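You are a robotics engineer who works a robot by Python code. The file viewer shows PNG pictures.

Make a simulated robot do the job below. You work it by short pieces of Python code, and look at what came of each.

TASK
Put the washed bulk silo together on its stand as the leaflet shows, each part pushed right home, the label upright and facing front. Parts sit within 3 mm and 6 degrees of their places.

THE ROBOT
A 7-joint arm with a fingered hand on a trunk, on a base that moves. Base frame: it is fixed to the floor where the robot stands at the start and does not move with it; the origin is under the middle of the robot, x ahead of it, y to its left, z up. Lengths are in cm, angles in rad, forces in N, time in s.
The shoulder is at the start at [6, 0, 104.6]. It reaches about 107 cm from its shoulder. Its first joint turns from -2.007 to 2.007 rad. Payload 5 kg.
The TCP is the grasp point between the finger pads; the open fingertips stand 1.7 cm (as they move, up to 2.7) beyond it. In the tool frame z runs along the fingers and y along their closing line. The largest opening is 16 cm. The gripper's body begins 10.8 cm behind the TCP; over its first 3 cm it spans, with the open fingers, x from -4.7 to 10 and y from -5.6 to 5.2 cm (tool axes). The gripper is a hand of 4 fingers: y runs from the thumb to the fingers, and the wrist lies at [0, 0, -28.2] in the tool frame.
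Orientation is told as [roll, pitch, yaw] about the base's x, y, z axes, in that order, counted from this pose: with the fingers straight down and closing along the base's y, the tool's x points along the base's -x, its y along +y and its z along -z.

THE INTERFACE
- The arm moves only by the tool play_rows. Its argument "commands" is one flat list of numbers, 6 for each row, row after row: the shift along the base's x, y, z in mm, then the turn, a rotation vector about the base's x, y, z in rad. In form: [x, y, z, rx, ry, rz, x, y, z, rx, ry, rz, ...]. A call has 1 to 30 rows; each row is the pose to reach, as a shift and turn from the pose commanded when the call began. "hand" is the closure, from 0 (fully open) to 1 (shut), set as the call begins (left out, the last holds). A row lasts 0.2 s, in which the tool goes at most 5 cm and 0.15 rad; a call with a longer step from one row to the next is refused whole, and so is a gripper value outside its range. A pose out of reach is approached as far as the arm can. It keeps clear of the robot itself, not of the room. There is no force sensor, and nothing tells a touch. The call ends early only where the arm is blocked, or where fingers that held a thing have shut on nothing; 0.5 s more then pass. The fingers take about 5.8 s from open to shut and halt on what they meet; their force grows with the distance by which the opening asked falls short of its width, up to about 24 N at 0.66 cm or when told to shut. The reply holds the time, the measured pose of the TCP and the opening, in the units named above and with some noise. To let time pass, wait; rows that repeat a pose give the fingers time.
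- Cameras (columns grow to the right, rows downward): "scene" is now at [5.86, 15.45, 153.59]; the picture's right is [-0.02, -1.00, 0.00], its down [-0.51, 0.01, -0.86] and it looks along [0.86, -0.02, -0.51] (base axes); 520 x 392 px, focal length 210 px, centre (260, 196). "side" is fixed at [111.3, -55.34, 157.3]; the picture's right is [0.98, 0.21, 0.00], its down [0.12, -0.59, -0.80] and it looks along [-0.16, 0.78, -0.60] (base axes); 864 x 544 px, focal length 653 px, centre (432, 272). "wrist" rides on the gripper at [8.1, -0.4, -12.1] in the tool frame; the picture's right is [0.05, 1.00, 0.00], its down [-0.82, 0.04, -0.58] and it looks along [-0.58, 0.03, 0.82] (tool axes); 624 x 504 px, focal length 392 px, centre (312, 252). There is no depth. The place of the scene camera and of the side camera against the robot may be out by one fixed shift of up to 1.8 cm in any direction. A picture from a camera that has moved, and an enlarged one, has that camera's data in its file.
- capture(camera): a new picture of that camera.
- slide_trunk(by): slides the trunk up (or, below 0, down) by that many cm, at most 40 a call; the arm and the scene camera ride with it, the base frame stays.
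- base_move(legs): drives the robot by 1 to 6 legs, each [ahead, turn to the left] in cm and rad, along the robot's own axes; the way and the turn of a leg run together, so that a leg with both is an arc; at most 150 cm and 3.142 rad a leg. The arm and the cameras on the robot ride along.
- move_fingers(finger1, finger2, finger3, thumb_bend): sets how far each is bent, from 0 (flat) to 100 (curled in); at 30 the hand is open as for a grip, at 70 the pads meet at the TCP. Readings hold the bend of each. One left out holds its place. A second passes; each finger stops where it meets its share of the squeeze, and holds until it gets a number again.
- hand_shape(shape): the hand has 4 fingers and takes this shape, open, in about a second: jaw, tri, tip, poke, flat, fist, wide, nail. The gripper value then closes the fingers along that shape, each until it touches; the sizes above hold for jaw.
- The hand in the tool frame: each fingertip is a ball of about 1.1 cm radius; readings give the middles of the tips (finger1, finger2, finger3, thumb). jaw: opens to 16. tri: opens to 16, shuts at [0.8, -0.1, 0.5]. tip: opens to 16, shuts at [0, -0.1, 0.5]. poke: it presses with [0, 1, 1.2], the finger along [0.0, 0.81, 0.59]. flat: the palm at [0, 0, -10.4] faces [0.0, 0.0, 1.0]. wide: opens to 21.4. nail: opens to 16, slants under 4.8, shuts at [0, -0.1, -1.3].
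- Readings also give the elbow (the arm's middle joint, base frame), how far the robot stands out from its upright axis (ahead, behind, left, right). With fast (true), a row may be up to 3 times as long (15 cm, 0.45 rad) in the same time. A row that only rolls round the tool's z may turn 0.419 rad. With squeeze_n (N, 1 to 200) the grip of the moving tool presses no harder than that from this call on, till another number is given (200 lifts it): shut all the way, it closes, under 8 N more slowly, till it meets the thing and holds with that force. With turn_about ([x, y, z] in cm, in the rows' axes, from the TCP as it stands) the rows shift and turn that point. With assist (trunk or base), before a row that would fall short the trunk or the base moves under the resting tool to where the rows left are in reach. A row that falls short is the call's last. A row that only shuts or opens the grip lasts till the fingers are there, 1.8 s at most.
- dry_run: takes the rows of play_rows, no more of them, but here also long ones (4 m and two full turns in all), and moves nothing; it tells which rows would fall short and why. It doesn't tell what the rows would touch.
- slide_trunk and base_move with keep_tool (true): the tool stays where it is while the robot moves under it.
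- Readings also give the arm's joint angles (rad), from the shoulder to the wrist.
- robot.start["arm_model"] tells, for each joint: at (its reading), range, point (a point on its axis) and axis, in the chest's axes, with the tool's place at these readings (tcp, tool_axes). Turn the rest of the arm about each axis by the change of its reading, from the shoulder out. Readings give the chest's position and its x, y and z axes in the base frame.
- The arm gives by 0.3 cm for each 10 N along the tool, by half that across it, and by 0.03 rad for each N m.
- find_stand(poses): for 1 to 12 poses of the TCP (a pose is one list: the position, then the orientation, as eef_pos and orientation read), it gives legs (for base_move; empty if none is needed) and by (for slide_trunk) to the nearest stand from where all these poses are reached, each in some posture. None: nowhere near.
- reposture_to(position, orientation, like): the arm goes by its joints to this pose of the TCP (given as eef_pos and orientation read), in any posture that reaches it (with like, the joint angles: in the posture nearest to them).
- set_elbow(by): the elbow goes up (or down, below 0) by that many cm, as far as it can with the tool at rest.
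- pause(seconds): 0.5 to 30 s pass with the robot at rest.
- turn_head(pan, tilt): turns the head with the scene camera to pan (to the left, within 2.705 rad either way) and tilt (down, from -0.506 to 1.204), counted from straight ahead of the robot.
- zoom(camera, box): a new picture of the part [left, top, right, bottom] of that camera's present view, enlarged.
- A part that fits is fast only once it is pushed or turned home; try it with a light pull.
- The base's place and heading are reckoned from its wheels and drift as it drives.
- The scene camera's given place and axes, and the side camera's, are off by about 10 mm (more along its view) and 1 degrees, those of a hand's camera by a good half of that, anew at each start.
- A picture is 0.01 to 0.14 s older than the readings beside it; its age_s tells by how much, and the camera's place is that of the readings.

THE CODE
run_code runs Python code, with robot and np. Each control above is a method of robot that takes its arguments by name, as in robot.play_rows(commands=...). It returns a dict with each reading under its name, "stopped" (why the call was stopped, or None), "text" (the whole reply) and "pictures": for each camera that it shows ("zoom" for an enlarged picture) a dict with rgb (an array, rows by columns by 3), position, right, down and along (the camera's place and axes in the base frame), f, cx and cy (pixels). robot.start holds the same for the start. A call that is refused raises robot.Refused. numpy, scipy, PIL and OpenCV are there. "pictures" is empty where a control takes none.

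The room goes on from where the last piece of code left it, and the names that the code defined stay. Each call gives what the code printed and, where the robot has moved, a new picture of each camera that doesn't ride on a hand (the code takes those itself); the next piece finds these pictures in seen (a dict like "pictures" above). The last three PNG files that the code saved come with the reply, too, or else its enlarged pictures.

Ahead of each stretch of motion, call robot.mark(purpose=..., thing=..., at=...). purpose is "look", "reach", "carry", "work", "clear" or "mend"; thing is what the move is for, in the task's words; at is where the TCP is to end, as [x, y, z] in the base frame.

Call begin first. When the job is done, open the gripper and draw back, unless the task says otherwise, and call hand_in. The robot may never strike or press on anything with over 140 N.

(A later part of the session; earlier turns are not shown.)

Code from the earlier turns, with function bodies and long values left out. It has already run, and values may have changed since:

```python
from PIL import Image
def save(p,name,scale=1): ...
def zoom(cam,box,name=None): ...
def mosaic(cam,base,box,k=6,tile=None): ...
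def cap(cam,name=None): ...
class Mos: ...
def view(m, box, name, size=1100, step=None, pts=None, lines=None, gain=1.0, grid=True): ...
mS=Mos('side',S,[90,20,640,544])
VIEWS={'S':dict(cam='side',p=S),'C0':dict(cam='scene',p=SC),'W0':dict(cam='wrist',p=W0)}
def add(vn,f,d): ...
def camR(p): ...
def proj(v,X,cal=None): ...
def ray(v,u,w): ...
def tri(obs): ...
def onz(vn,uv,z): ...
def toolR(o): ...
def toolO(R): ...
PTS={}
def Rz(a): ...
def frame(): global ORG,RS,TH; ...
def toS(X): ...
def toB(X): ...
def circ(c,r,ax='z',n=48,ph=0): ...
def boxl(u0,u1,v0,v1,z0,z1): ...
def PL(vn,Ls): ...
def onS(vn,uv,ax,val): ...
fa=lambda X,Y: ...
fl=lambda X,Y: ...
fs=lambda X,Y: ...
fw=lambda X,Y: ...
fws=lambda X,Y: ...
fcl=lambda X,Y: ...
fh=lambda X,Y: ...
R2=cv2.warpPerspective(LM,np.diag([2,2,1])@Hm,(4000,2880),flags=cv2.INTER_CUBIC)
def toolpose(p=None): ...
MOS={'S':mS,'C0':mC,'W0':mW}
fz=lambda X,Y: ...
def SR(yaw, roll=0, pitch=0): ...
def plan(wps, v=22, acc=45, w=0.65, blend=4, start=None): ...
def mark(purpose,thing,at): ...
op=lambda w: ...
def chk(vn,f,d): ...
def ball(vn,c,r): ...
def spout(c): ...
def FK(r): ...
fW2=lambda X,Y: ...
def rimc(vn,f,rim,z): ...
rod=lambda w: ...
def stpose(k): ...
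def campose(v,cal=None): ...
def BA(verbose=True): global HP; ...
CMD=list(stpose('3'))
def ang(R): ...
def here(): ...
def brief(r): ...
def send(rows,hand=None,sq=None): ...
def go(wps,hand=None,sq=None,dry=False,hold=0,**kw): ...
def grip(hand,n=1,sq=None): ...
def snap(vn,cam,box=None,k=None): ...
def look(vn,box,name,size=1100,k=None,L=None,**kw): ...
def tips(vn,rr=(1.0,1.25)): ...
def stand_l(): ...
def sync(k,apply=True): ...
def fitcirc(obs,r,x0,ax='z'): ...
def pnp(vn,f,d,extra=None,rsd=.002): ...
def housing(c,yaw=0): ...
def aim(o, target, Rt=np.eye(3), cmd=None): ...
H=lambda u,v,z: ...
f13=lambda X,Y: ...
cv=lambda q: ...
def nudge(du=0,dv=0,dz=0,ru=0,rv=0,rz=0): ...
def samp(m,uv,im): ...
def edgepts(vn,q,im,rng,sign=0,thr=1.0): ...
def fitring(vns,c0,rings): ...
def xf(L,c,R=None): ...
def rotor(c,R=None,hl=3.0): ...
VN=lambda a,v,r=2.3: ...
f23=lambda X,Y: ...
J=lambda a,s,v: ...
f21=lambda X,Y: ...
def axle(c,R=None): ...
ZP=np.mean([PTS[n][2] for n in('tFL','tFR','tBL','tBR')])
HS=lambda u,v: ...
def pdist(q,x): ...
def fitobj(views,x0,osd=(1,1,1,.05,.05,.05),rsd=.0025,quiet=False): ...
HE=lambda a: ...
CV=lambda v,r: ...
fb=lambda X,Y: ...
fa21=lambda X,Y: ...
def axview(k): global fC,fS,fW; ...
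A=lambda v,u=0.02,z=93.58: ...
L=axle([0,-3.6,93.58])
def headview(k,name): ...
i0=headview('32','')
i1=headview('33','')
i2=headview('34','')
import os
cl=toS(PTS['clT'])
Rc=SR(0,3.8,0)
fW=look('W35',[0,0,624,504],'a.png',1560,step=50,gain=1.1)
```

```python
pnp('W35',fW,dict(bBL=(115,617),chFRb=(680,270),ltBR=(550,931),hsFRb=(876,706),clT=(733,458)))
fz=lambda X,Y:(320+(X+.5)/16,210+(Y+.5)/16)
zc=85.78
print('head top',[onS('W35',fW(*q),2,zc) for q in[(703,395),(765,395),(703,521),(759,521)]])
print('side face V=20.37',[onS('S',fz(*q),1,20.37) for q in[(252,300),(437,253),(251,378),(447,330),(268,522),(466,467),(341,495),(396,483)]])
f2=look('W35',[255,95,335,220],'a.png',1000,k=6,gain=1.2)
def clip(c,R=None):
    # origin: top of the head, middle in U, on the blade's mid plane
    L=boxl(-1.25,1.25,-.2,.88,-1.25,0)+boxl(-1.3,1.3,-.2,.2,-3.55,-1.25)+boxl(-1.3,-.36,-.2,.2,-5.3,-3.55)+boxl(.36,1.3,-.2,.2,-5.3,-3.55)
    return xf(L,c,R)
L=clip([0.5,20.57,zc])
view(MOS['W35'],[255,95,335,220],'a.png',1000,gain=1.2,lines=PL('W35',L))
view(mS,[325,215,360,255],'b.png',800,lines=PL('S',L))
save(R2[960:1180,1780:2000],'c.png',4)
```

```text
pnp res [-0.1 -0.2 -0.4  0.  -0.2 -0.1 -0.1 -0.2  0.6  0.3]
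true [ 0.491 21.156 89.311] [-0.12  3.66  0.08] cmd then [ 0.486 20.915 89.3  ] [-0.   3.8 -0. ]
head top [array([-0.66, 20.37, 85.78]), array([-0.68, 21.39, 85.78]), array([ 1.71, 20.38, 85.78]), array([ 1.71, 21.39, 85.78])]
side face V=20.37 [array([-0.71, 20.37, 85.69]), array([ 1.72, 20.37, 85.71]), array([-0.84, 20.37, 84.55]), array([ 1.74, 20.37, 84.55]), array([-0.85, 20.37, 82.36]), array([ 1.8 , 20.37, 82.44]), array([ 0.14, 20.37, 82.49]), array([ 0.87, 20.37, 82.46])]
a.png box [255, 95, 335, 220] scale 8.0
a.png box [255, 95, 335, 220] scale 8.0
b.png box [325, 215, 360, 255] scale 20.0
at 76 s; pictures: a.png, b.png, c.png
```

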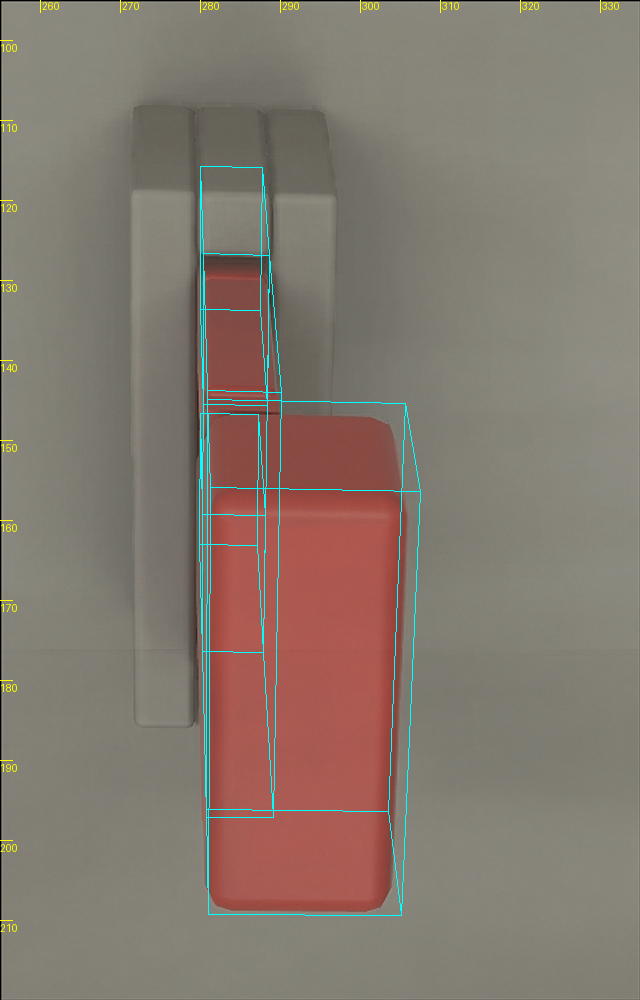

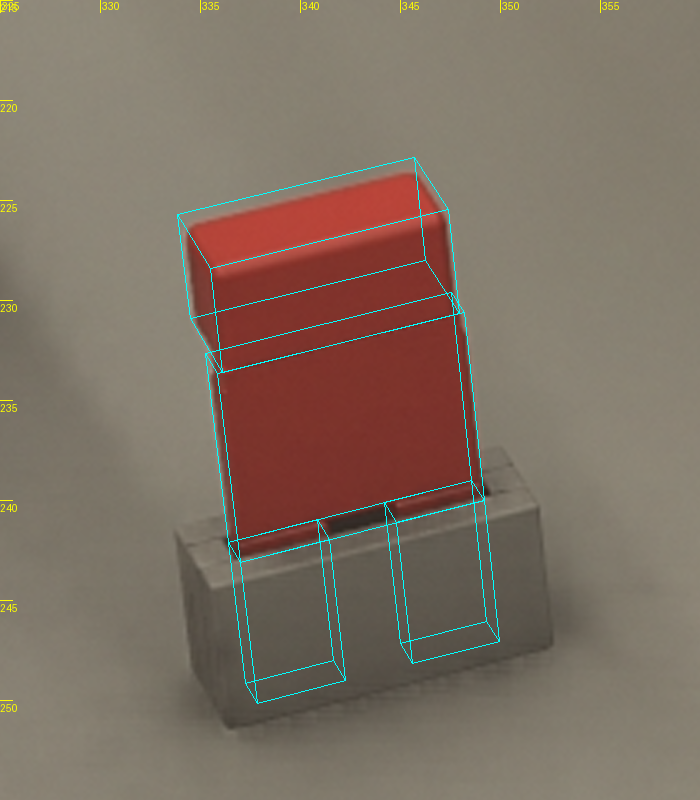

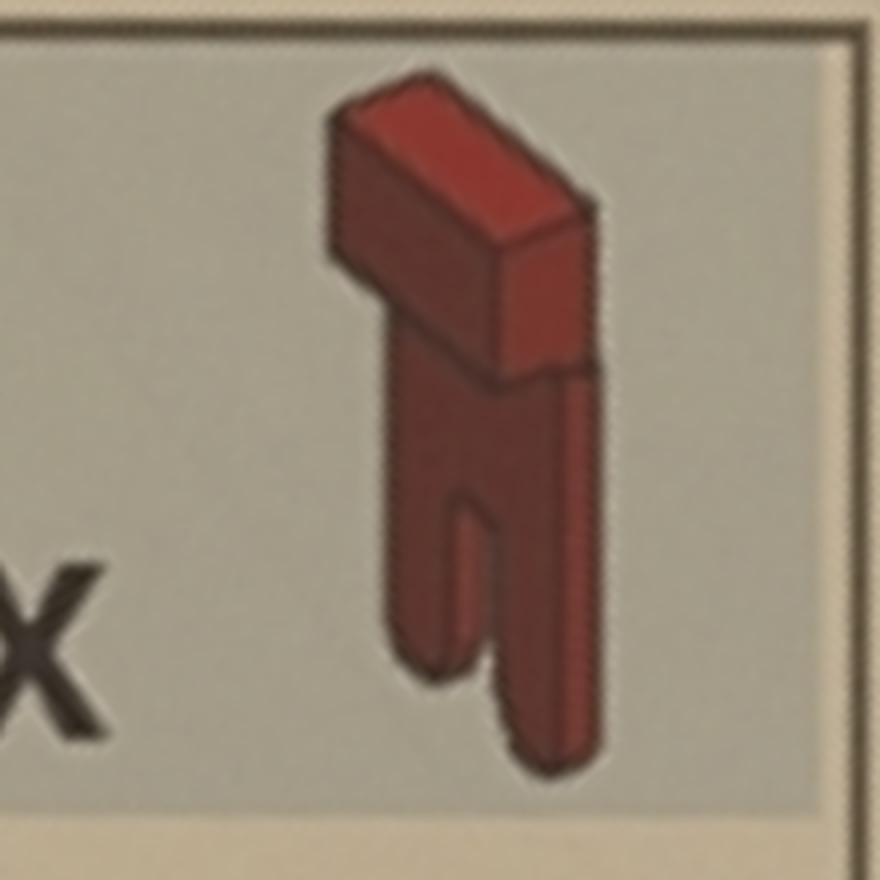

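```python
sync('35')
def clip(c,R=None):
    L=boxl(-1.2,1.2,-.2,.8,-1.2,0)+boxl(-1.27,1.27,-.21,.21,-3.28,-1.2)+boxl(-1.27,-.35,-.21,.21,-5.25,-3.28)+boxl(.35,1.27,-.21,.21,-5.25,-3.28)
    return xf(L,c,R)
tk=np.array([0.52,20.88,85.28])-RS.T@Rc@np.array([0,-.1,.5]); print(tk)
r=go([(tk,Rc)],v=4,hand=op(2.2))
r=grip(1,4,sq=14)
oc=(np.array([0.52,20.58,85.75]),np.eye(3))
fW=look('W36',[200,120,420,300],'a.png',1320,k=6,gain=1.2)
fC=look('C36',[245,270,280,298],'c.png',1050,gain=1.2)
```

```text
true [ 0.491 21.156 89.311] [-0.12  3.66  0.08] cmd then [ 0.486 20.915 89.3  ] [-0.   3.8 -0. ]
[ 0.52       20.9466432  85.78552812]
5 rows {'stopped': None, 'clock': 77.6, 'opening': 2.24, 'bend': [1.0, 65.0, 2.0, 65.0], 'fingertips': [[3.03, 12.5, -1.51], [-0.05, 2.12, 0.63], [-3.0, 12.37, -1.39], [-0.06, -2.14, 0.33]], 'joint angles': [-0.154, 0.476, 0.07, 1.827, -0.211, 0.962, -1.641], 'chest position': [30.94, 2.9, 104.68]}
CMD [ 0.52  20.947 85.786] [-0.   3.8 -0. ]  read [ 0.417 20.915 85.77 ] [ 0.07  3.78 -0.11]
4 rows {'stopped': None, 'clock': 79.4, 'opening': 0.73, 'bend': [14.0, 69.0, 18.0, 68.0], 'fingertips': [[2.99, 10.9, -0.22], [0.01, 1.17, 0.63], [-3.04, 10.35, 0.13], [-0.04, -1.55, 0.26]], 'joint angles': [-0.154, 0.475, 0.07, 1.827, -0.211, 0.962, -1.641], 'chest position': [30.94, 2.9, 104.68]}
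CMD [ 0.52  20.947 85.786] [-0.   3.8 -0. ]  read [ 0.409 20.921 85.78 ] [ 0.07  3.78 -0.22]
a.png box [200, 120, 420, 300] scale 6.0
c.png box [245, 270, 280, 298] scale 30.0
at 79 s; pictures: scene, side, a.png, c.png
```

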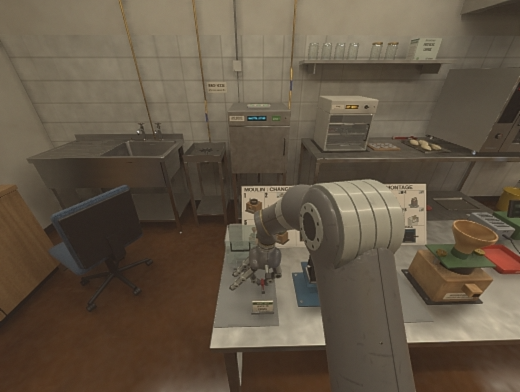

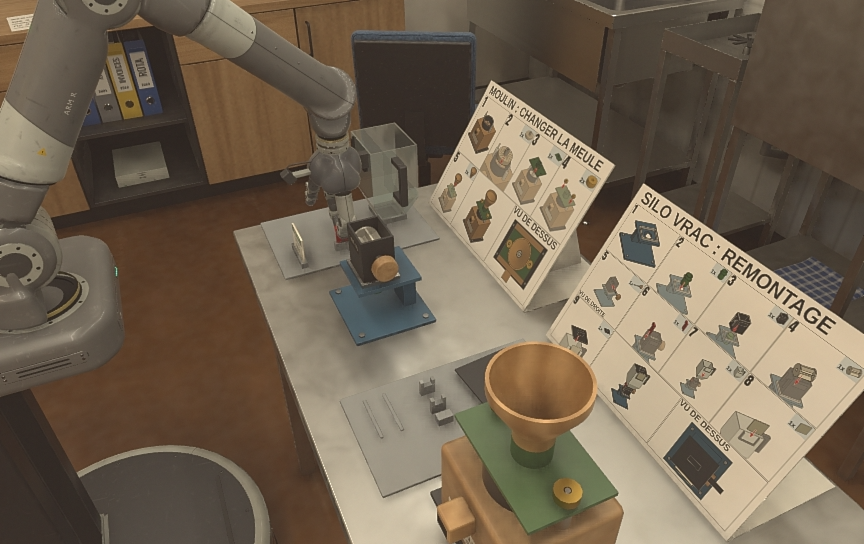

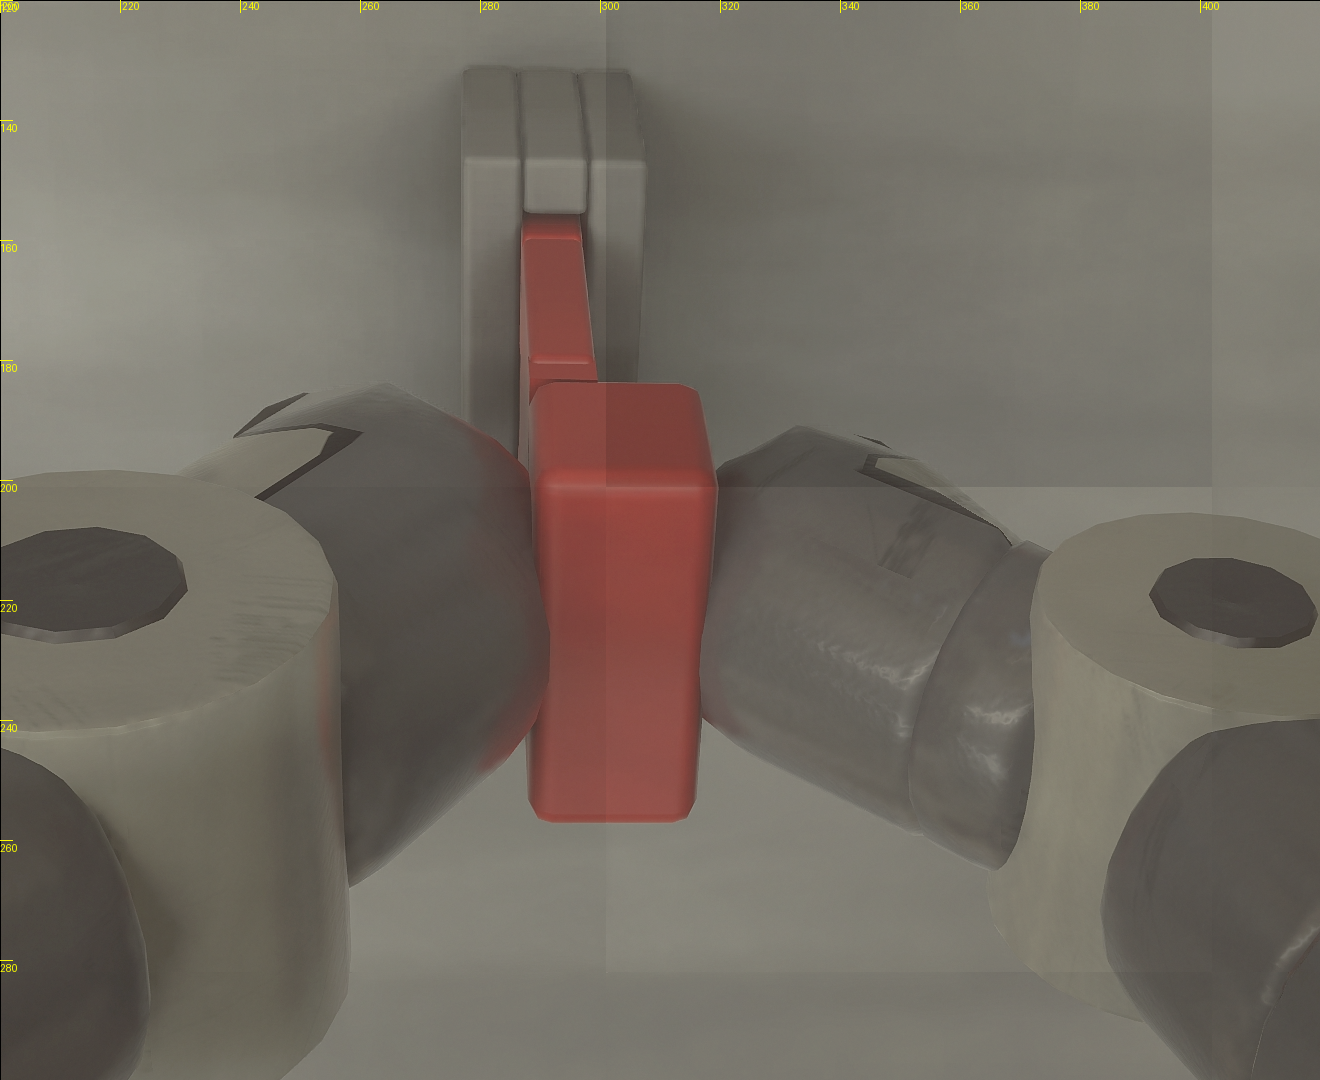

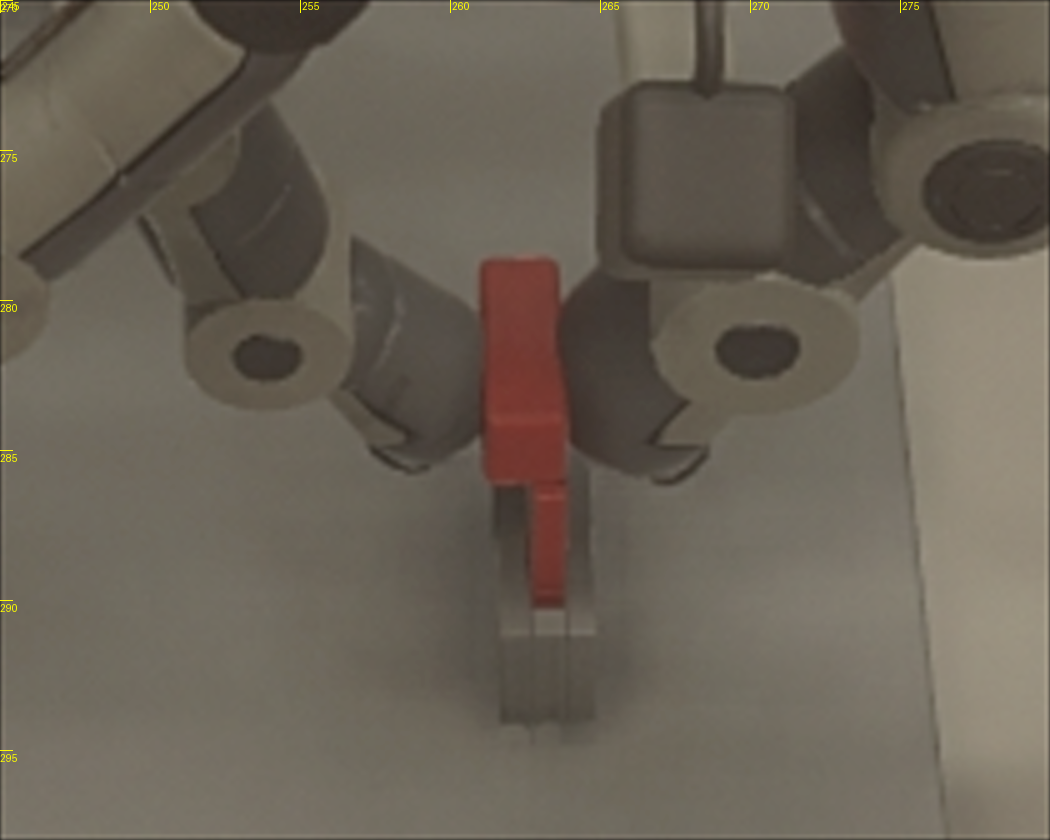

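```python
c=toS(CMD[0]); a=aim(oc,[0,4.35,101.3])
mark('carry','clip',aim(oc,[0,3.89,99])[0])
r=go([(c+[0,0,7],None,8),(a[0]+[0,8,1.5],None),a],v=16,blend=3.5)
fW=look('W37',[60,20,420,300],'a.png',1440,k=4,gain=1.4)
fS=look('S37',[335,175,405,245],'b.png',980,gain=1.3)
fC=look('C37',[295,240,335,288],'c.png',1200,gain=1.4)
```

```text
12 rows {'stopped': None, 'clock': 82.2, 'opening': 0.73, 'bend': [15.0, 69.0, 18.0, 68.0], 'fingertips': [[3.03, 10.67, -0.11], [0.01, 1.17, 0.63], [-2.96, 10.34, 0.21], [-0.04, -1.55, 0.26]], 'joint angles': [0.096, 0.264, -0.007, 1.702, -0.323, 1.398, -2.101], 'chest position': [30.95, 2.89, 104.68]}
CMD [ -0.      4.717 101.336] [-0.   3.8 -0. ]  read [  0.058   4.432 101.35 ] [ 0.01  3.9  -0.17]
a.png box [60, 20, 420, 300] scale 4.0
b.png box [335, 175, 405, 245] scale 14.0
c.png box [295, 240, 335, 288] scale 25.0
at 82 s; pictures: scene, side, a.png, b.png, c.png
```

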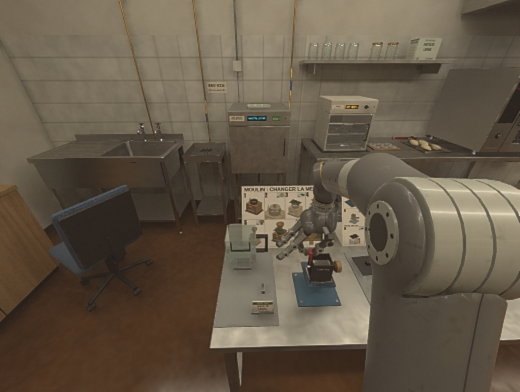

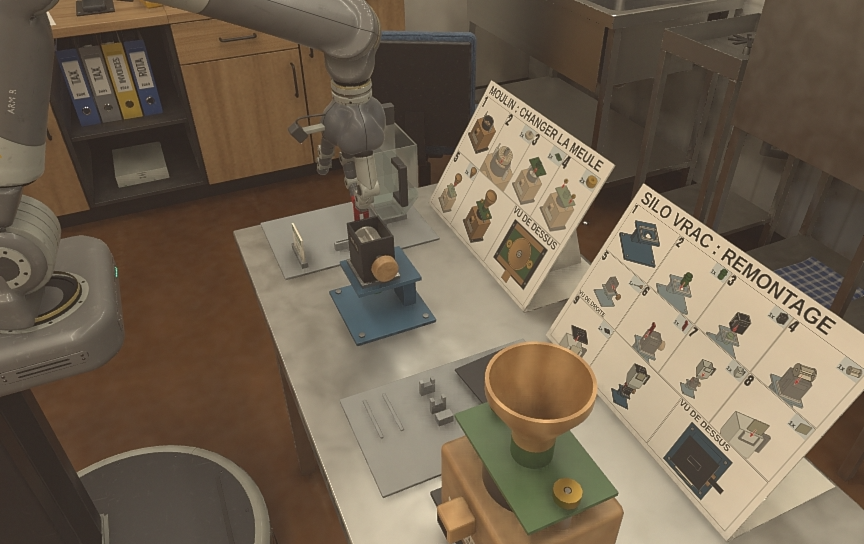

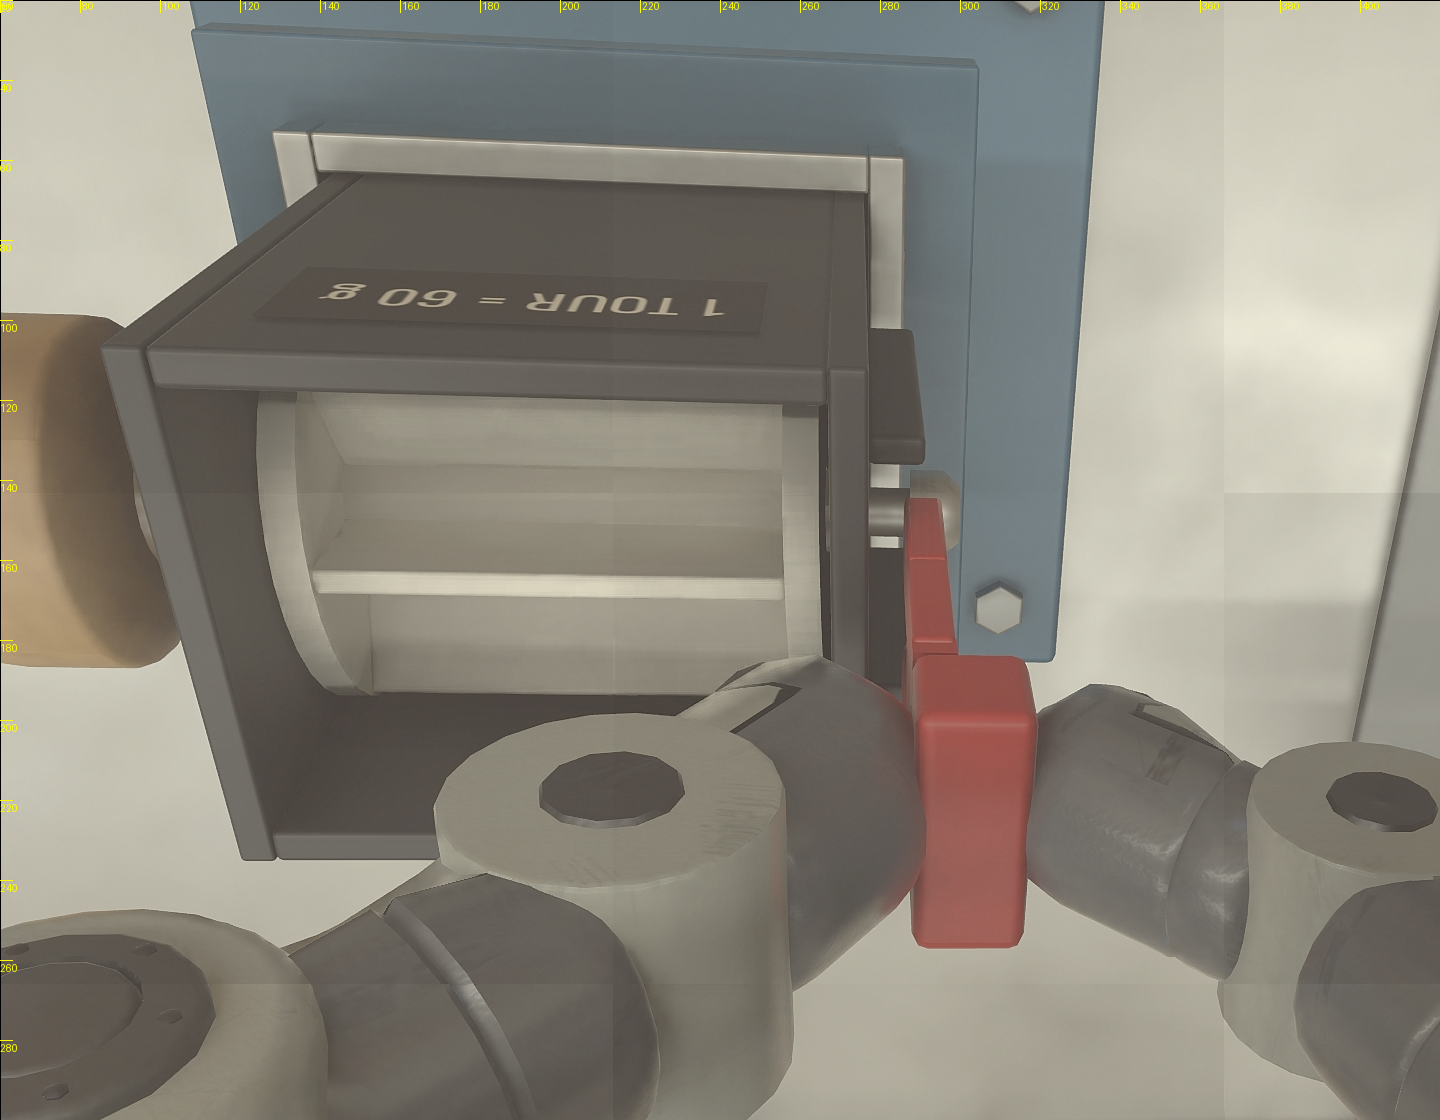

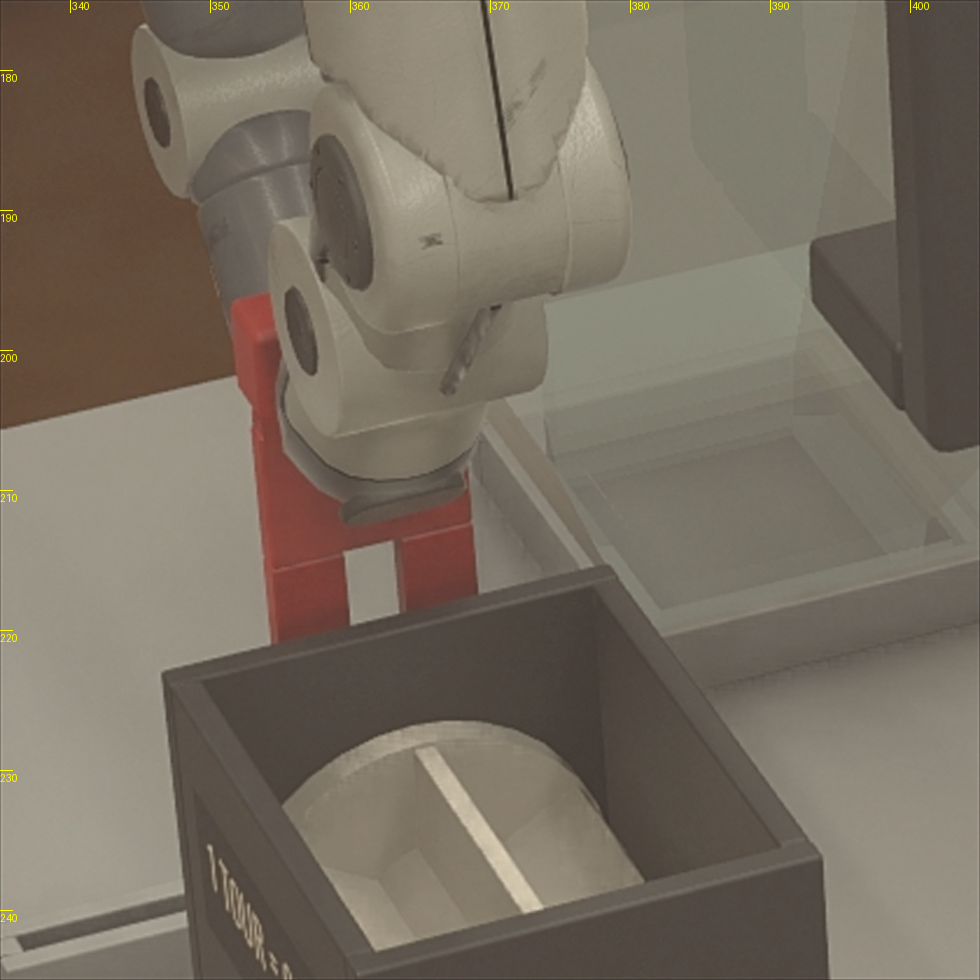

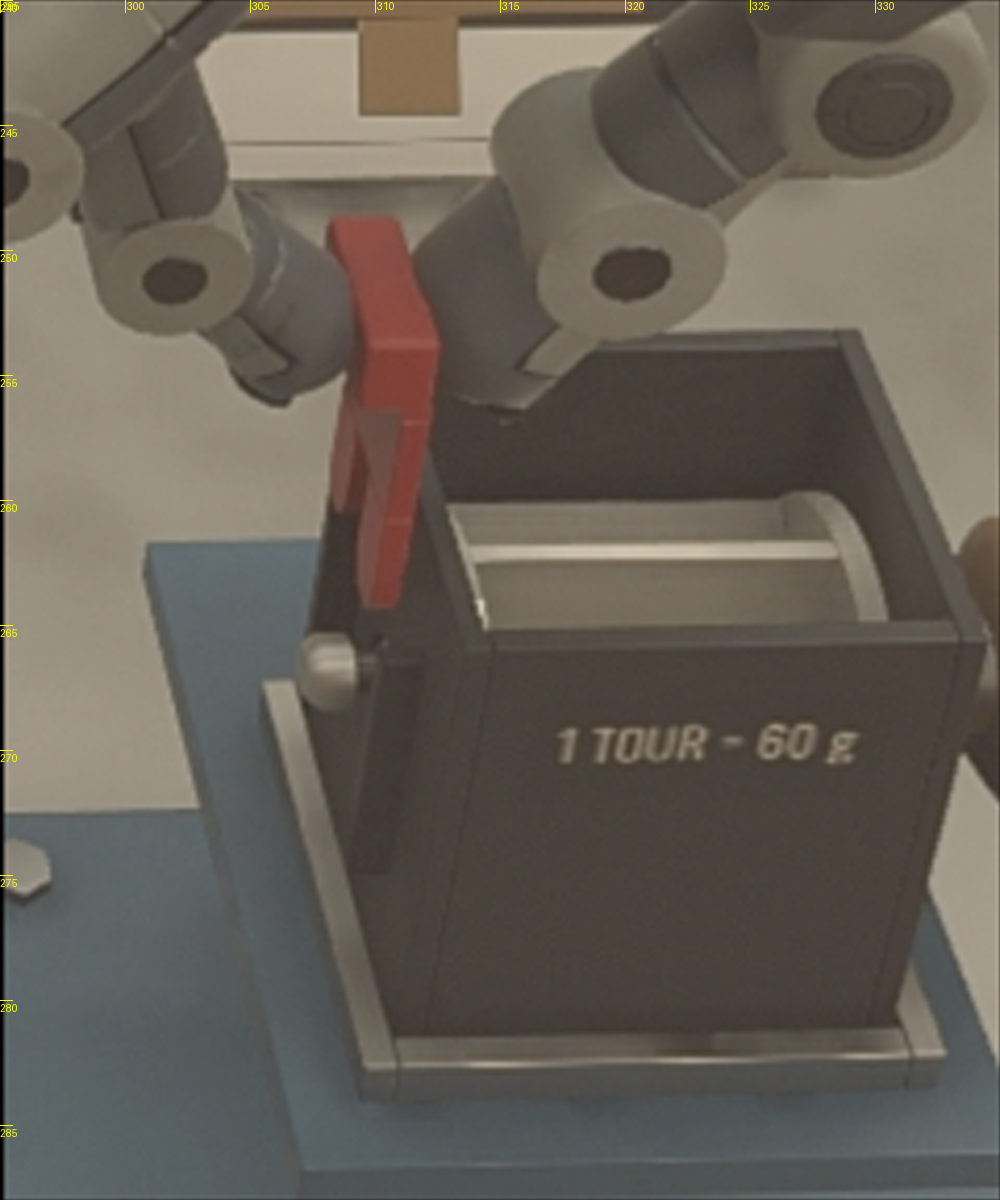

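```python
WST={'tFR':(191,31),'tFL':(979,67),'fFR':(272,131),'fFL':(904,157),HS(-1,-1):(101,347),HS(-1,1):(867,370),HS(1,-1):(241,860)}
CST3={'tFL':(301,1168),'tBL':(146,543),'fFL':(363,1068),'fFR':(947,1054),'fBL':(263,683),HS(-1,1):(466,651),HS(-1,-1):(990,639),HS(1,-1):(859,329)}
Ez=lambda u,v,z0=-5.25,z1=-1.2:[[u,v,z0],[u,v,z1]]
oc=fitobj([('W37',fW,WST,{(-1.27,0,-3.28):(928,558),(-1.2,.3,0):(977,719),(1.2,.3,0):(968,948)},[(Ez(-1.27,.21),[(938,503),(953,638)]),(Ez(-1.27,-.21),[(908,503),(913,638)])]),
 ('S37',fS,{},{(-1.27,-.21,-3.28):(274,569),(1.27,-.21,-3.28):(473,523),(-.35,-.21,-3.28):(344,552)},[(Ez(-1.27,.21),[(252,432),(272,640)]),(Ez(1.27,-.21),[(468,470),(479,592)])]),
 ('C37',fC,CST3,{(-1.2,.3,0):(404,346),(1.2,.3,0):(363,217),(-1.27,0,-3.28):(400,521),(-1.27,0,-1.25):(417,422)})],[0,4.3,101.3],osd=(1,1,1,.05,.05,.02))
print('bottom',oc[0]+oc[1]@[0,0,-5.25])
print('axle neck',[onS('W37',fW(*q),2,93.58) for q in[(868,488),(868,536),(910,472),(910,488)]], 'rail',[onS('W37',fW(*q),2,ZP+6.8) for q in[(870,464),(925,464)]])
```

```text
W37 [-0.1, -0.3, -0.1, -0.1, 0.1, 0.0, -0.2, 0.5, -0.1, -0.1, -0.1, -0.2, 0.5, -0.0, -0.1, 0.3, -0.0, -0.1, -0.1, 0.1, 0.9, 1.2, -1.2, -0.3]
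S37 [0.0, 0.3, -0.1, 0.0, 0.1, 0.2, 0.2, -0.0, 0.1, 0.1]
C37 [0.1, 0.1, 0.0, -0.0, 0.1, -0.0, -0.1, 0.0, -0.0, -0.0, -0.1, 0.1, -0.0, 0.1, -0.1, -0.0, 0.0, -0.0, 0.0, -0.0, -0.1, -0.0, -0.0, -0.3]
object [ -0.006   4.195 101.42 ] rot U,V,z deg [ 0.15 -0.5   0.3 ] sd [0.018 0.014 0.021] [0.25 0.28 0.35]
true [ -0.017   4.552 101.272] [-0.    3.88 -0.12] cmd then [ -0.      4.717 101.336] [-0.   3.8 -0. ]
bottom [ 0.04036058  4.20860223 96.17063247]
axle neck [array([-0.29,  3.63, 93.58]), array([ 0.35,  3.63, 93.58]), array([-0.51,  4.16, 93.58]), array([-0.3 ,  4.17, 93.58])] rail [array([-1.3 ,  3.64, 95.56]), array([-1.32,  4.26, 95.56])]
at 82 s; pictures: none, as the robot has not moved
```

```python
cm=tuple(CMD); oc2=(oc[0],rod(np.radians([.1,-.4,.2])))
r=go([aim(oc2,[0.02,3.88,101.1],cmd=cm),aim(oc2,[0.02,3.88,99.6],cmd=cm)],v=2,blend=.3)
fW=look('W38',[60,20,420,300],'a.png',1440,k=4,gain=1.4)
fC=look('C38',[295,240,335,288],'c.png',1200,gain=1.4)
```

```text
6 rows {'stopped': None, 'clock': 83.9, 'opening': 0.73, 'bend': [15.0, 69.0, 18.0, 68.0], 'fingertips': [[3.03, 10.67, -0.11], [0.01, 1.17, 0.63], [-2.96, 10.34, 0.21], [-0.04, -1.55, 0.26]], 'joint angles': [0.099, 0.286, -0.007, 1.721, -0.311, 1.36, -2.093], 'chest position': [30.94, 2.89, 104.68]}
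CMD [ 0.027  4.402 99.514] [-0.2   3.7   0.39]  read [ 0.027  4.269 99.43 ] [0.01 3.78 0.57]
a.png box [60, 20, 420, 300] scale 4.0
c.png box [295, 240, 335, 288] scale 25.0
at 84 s; pictures: scene, side, a.png, c.png
```

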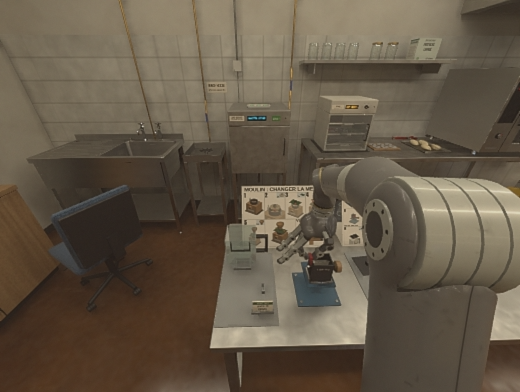

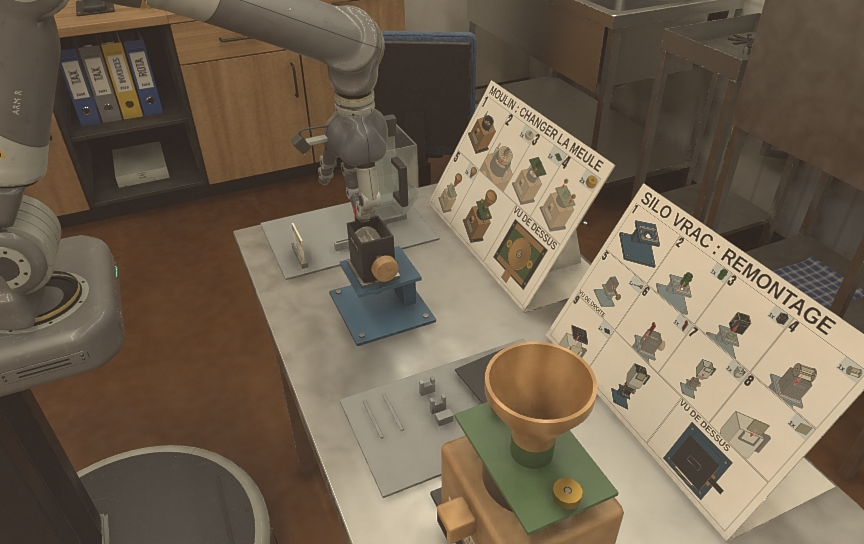

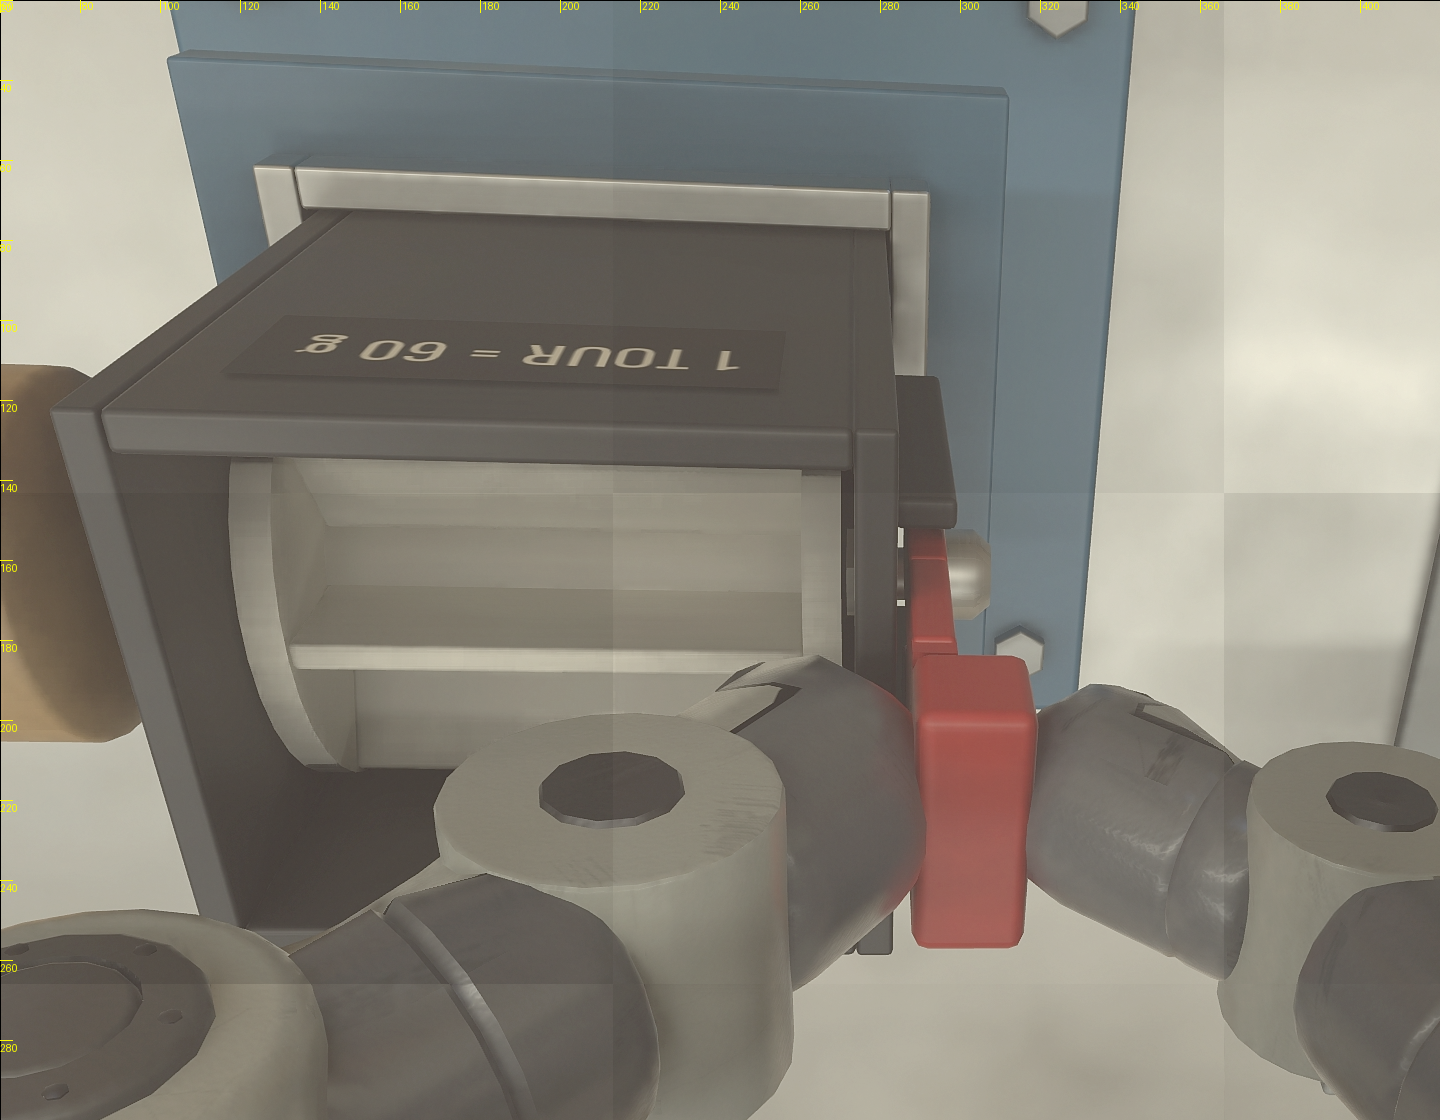

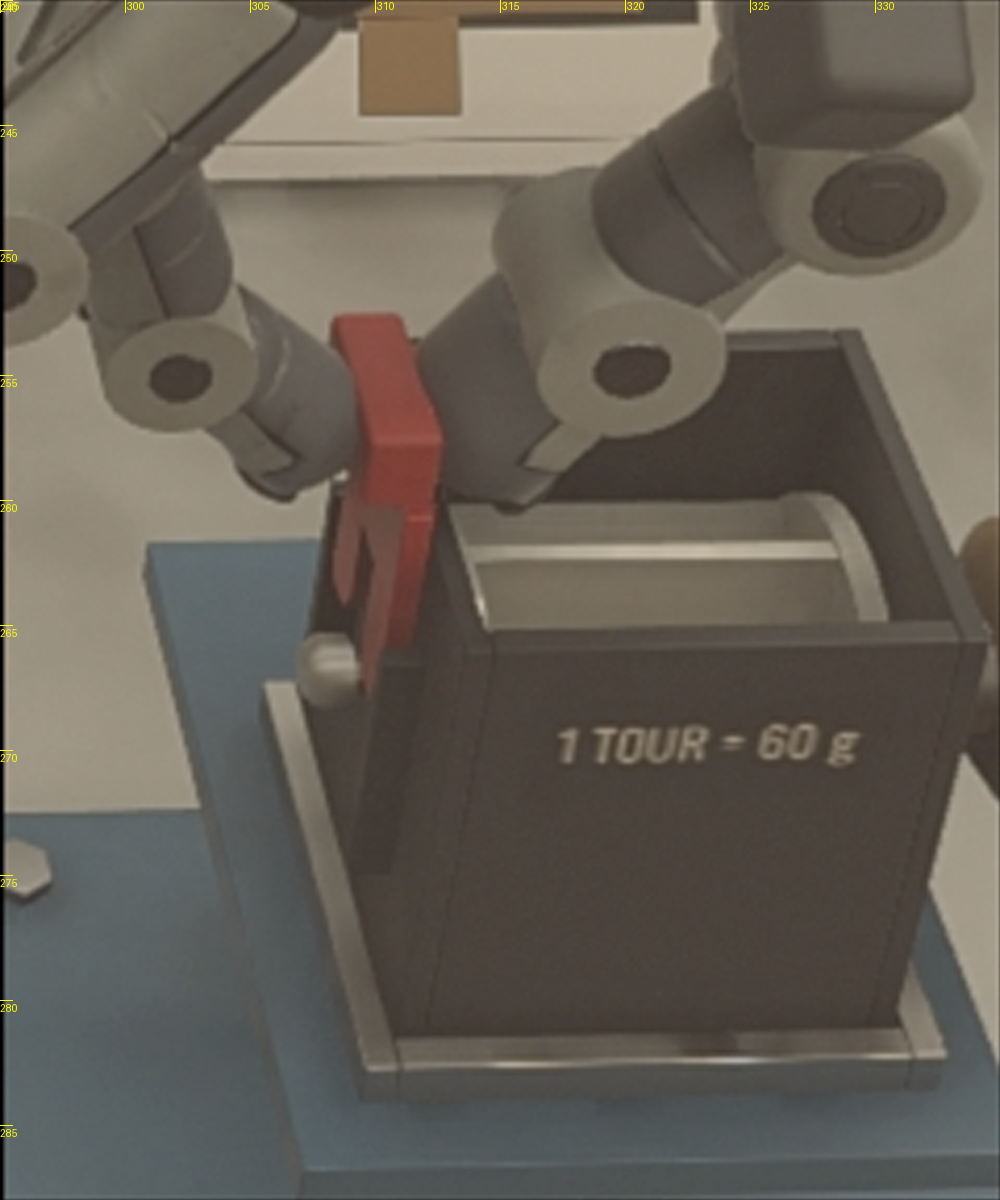

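```python
r=send([nudge(0,-.04,-.3),nudge(0,-.04,-.62),nudge(0,-.04,-.68)])
fW=look('W39',[220,100,380,280],'a.png',1080,k=6,gain=1.5)
fC=look('C39',[298,248,326,276],'c.png',980,gain=1.5)
```

```text
3 rows {'stopped': None, 'clock': 84.6, 'opening': 0.64, 'bend': [18.0, 69.0, 15.0, 68.0], 'fingertips': [[3.01, 10.32, 0.08], [0.04, 1.35, 0.65], [-2.98, 10.84, -0.08], [-0.05, -1.5, 0.28]], 'joint angles': [0.101, 0.291, -0.009, 1.728, -0.302, 1.342, -2.089], 'chest position': [30.94, 2.9, 104.68]}
CMD [ 0.027  4.362 98.834] [-0.2   3.7   0.39]  read [ 0.092  4.222 98.93 ] [0.01 3.78 0.46]
a.png box [220, 100, 380, 280] scale 6.0
c.png box [298, 248, 326, 276] scale 35.0
at 85 s; pictures: scene, side, a.png, c.png
```

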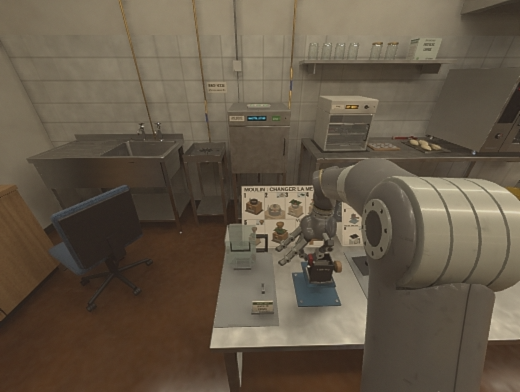

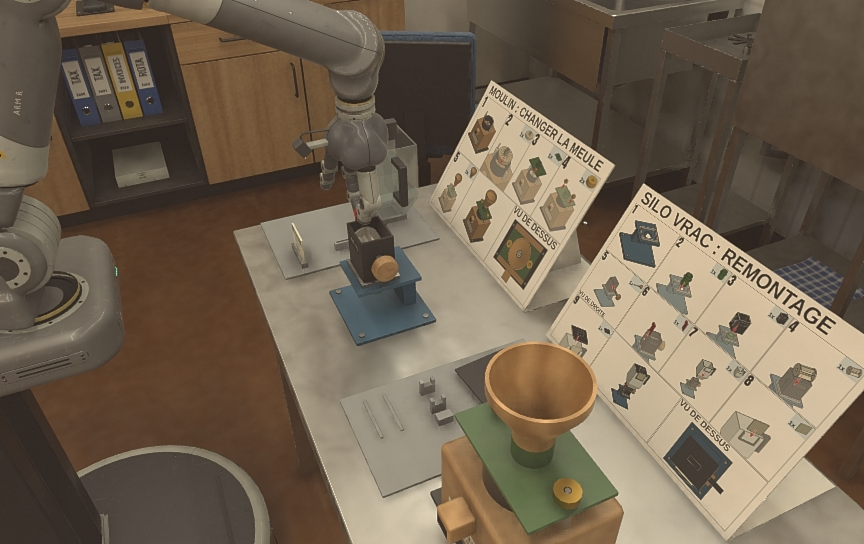

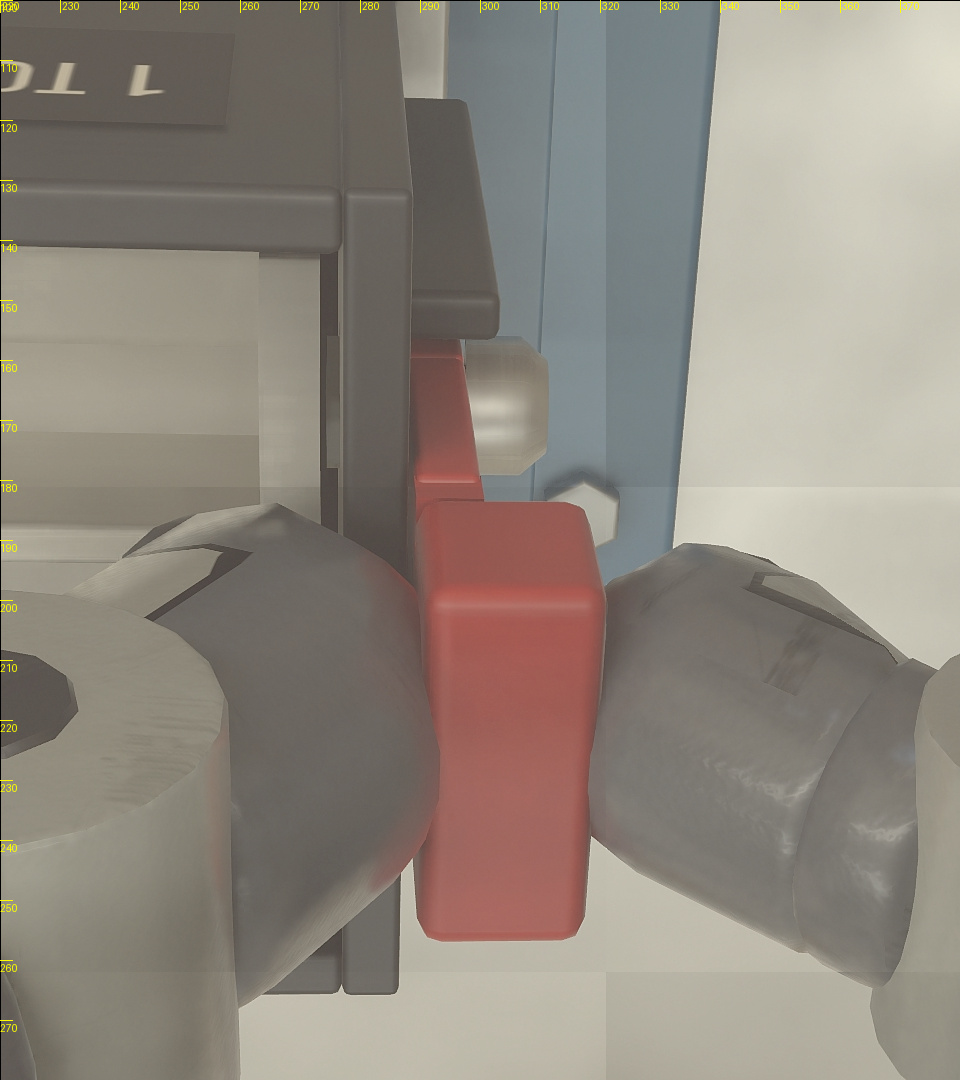

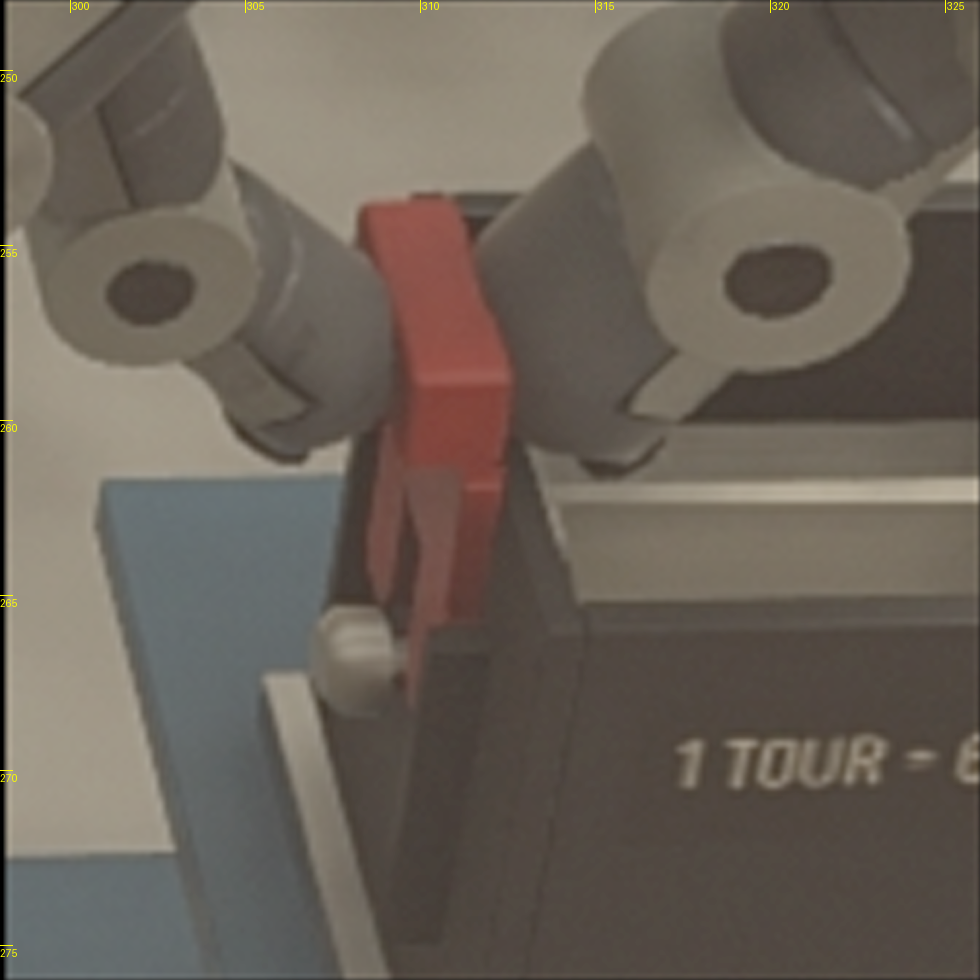

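```python
f38=lambda X,Y:(60+(X+.5)/4,20+(Y+.5)/4)
pnp('W38',f38,{'tFR':(167,60),'tFL':(1009,97),'fFR':(254,166),'fFL':(930,193),HS(-1,-1):(50,408),HS(-1,1):(897,432),HS(1,1):(893,954)})
fW=look('W39',[60,20,420,300],'a.png',1440,k=4,gain=1.4)
```

```text
pnp res [-0.  -0.3  0.1 -0.2 -0.   0.1 -0.3  0.4  0.1  0.2  0.2 -0.3 -0.2  0.1]
true [ 0.012  4.291 99.406] [-0.03  3.76  0.54] cmd then [ 0.027  4.402 99.514] [-0.2   3.7   0.39]
a.png box [60, 20, 420, 300] scale 4.0
at 85 s; pictures: a.png
```

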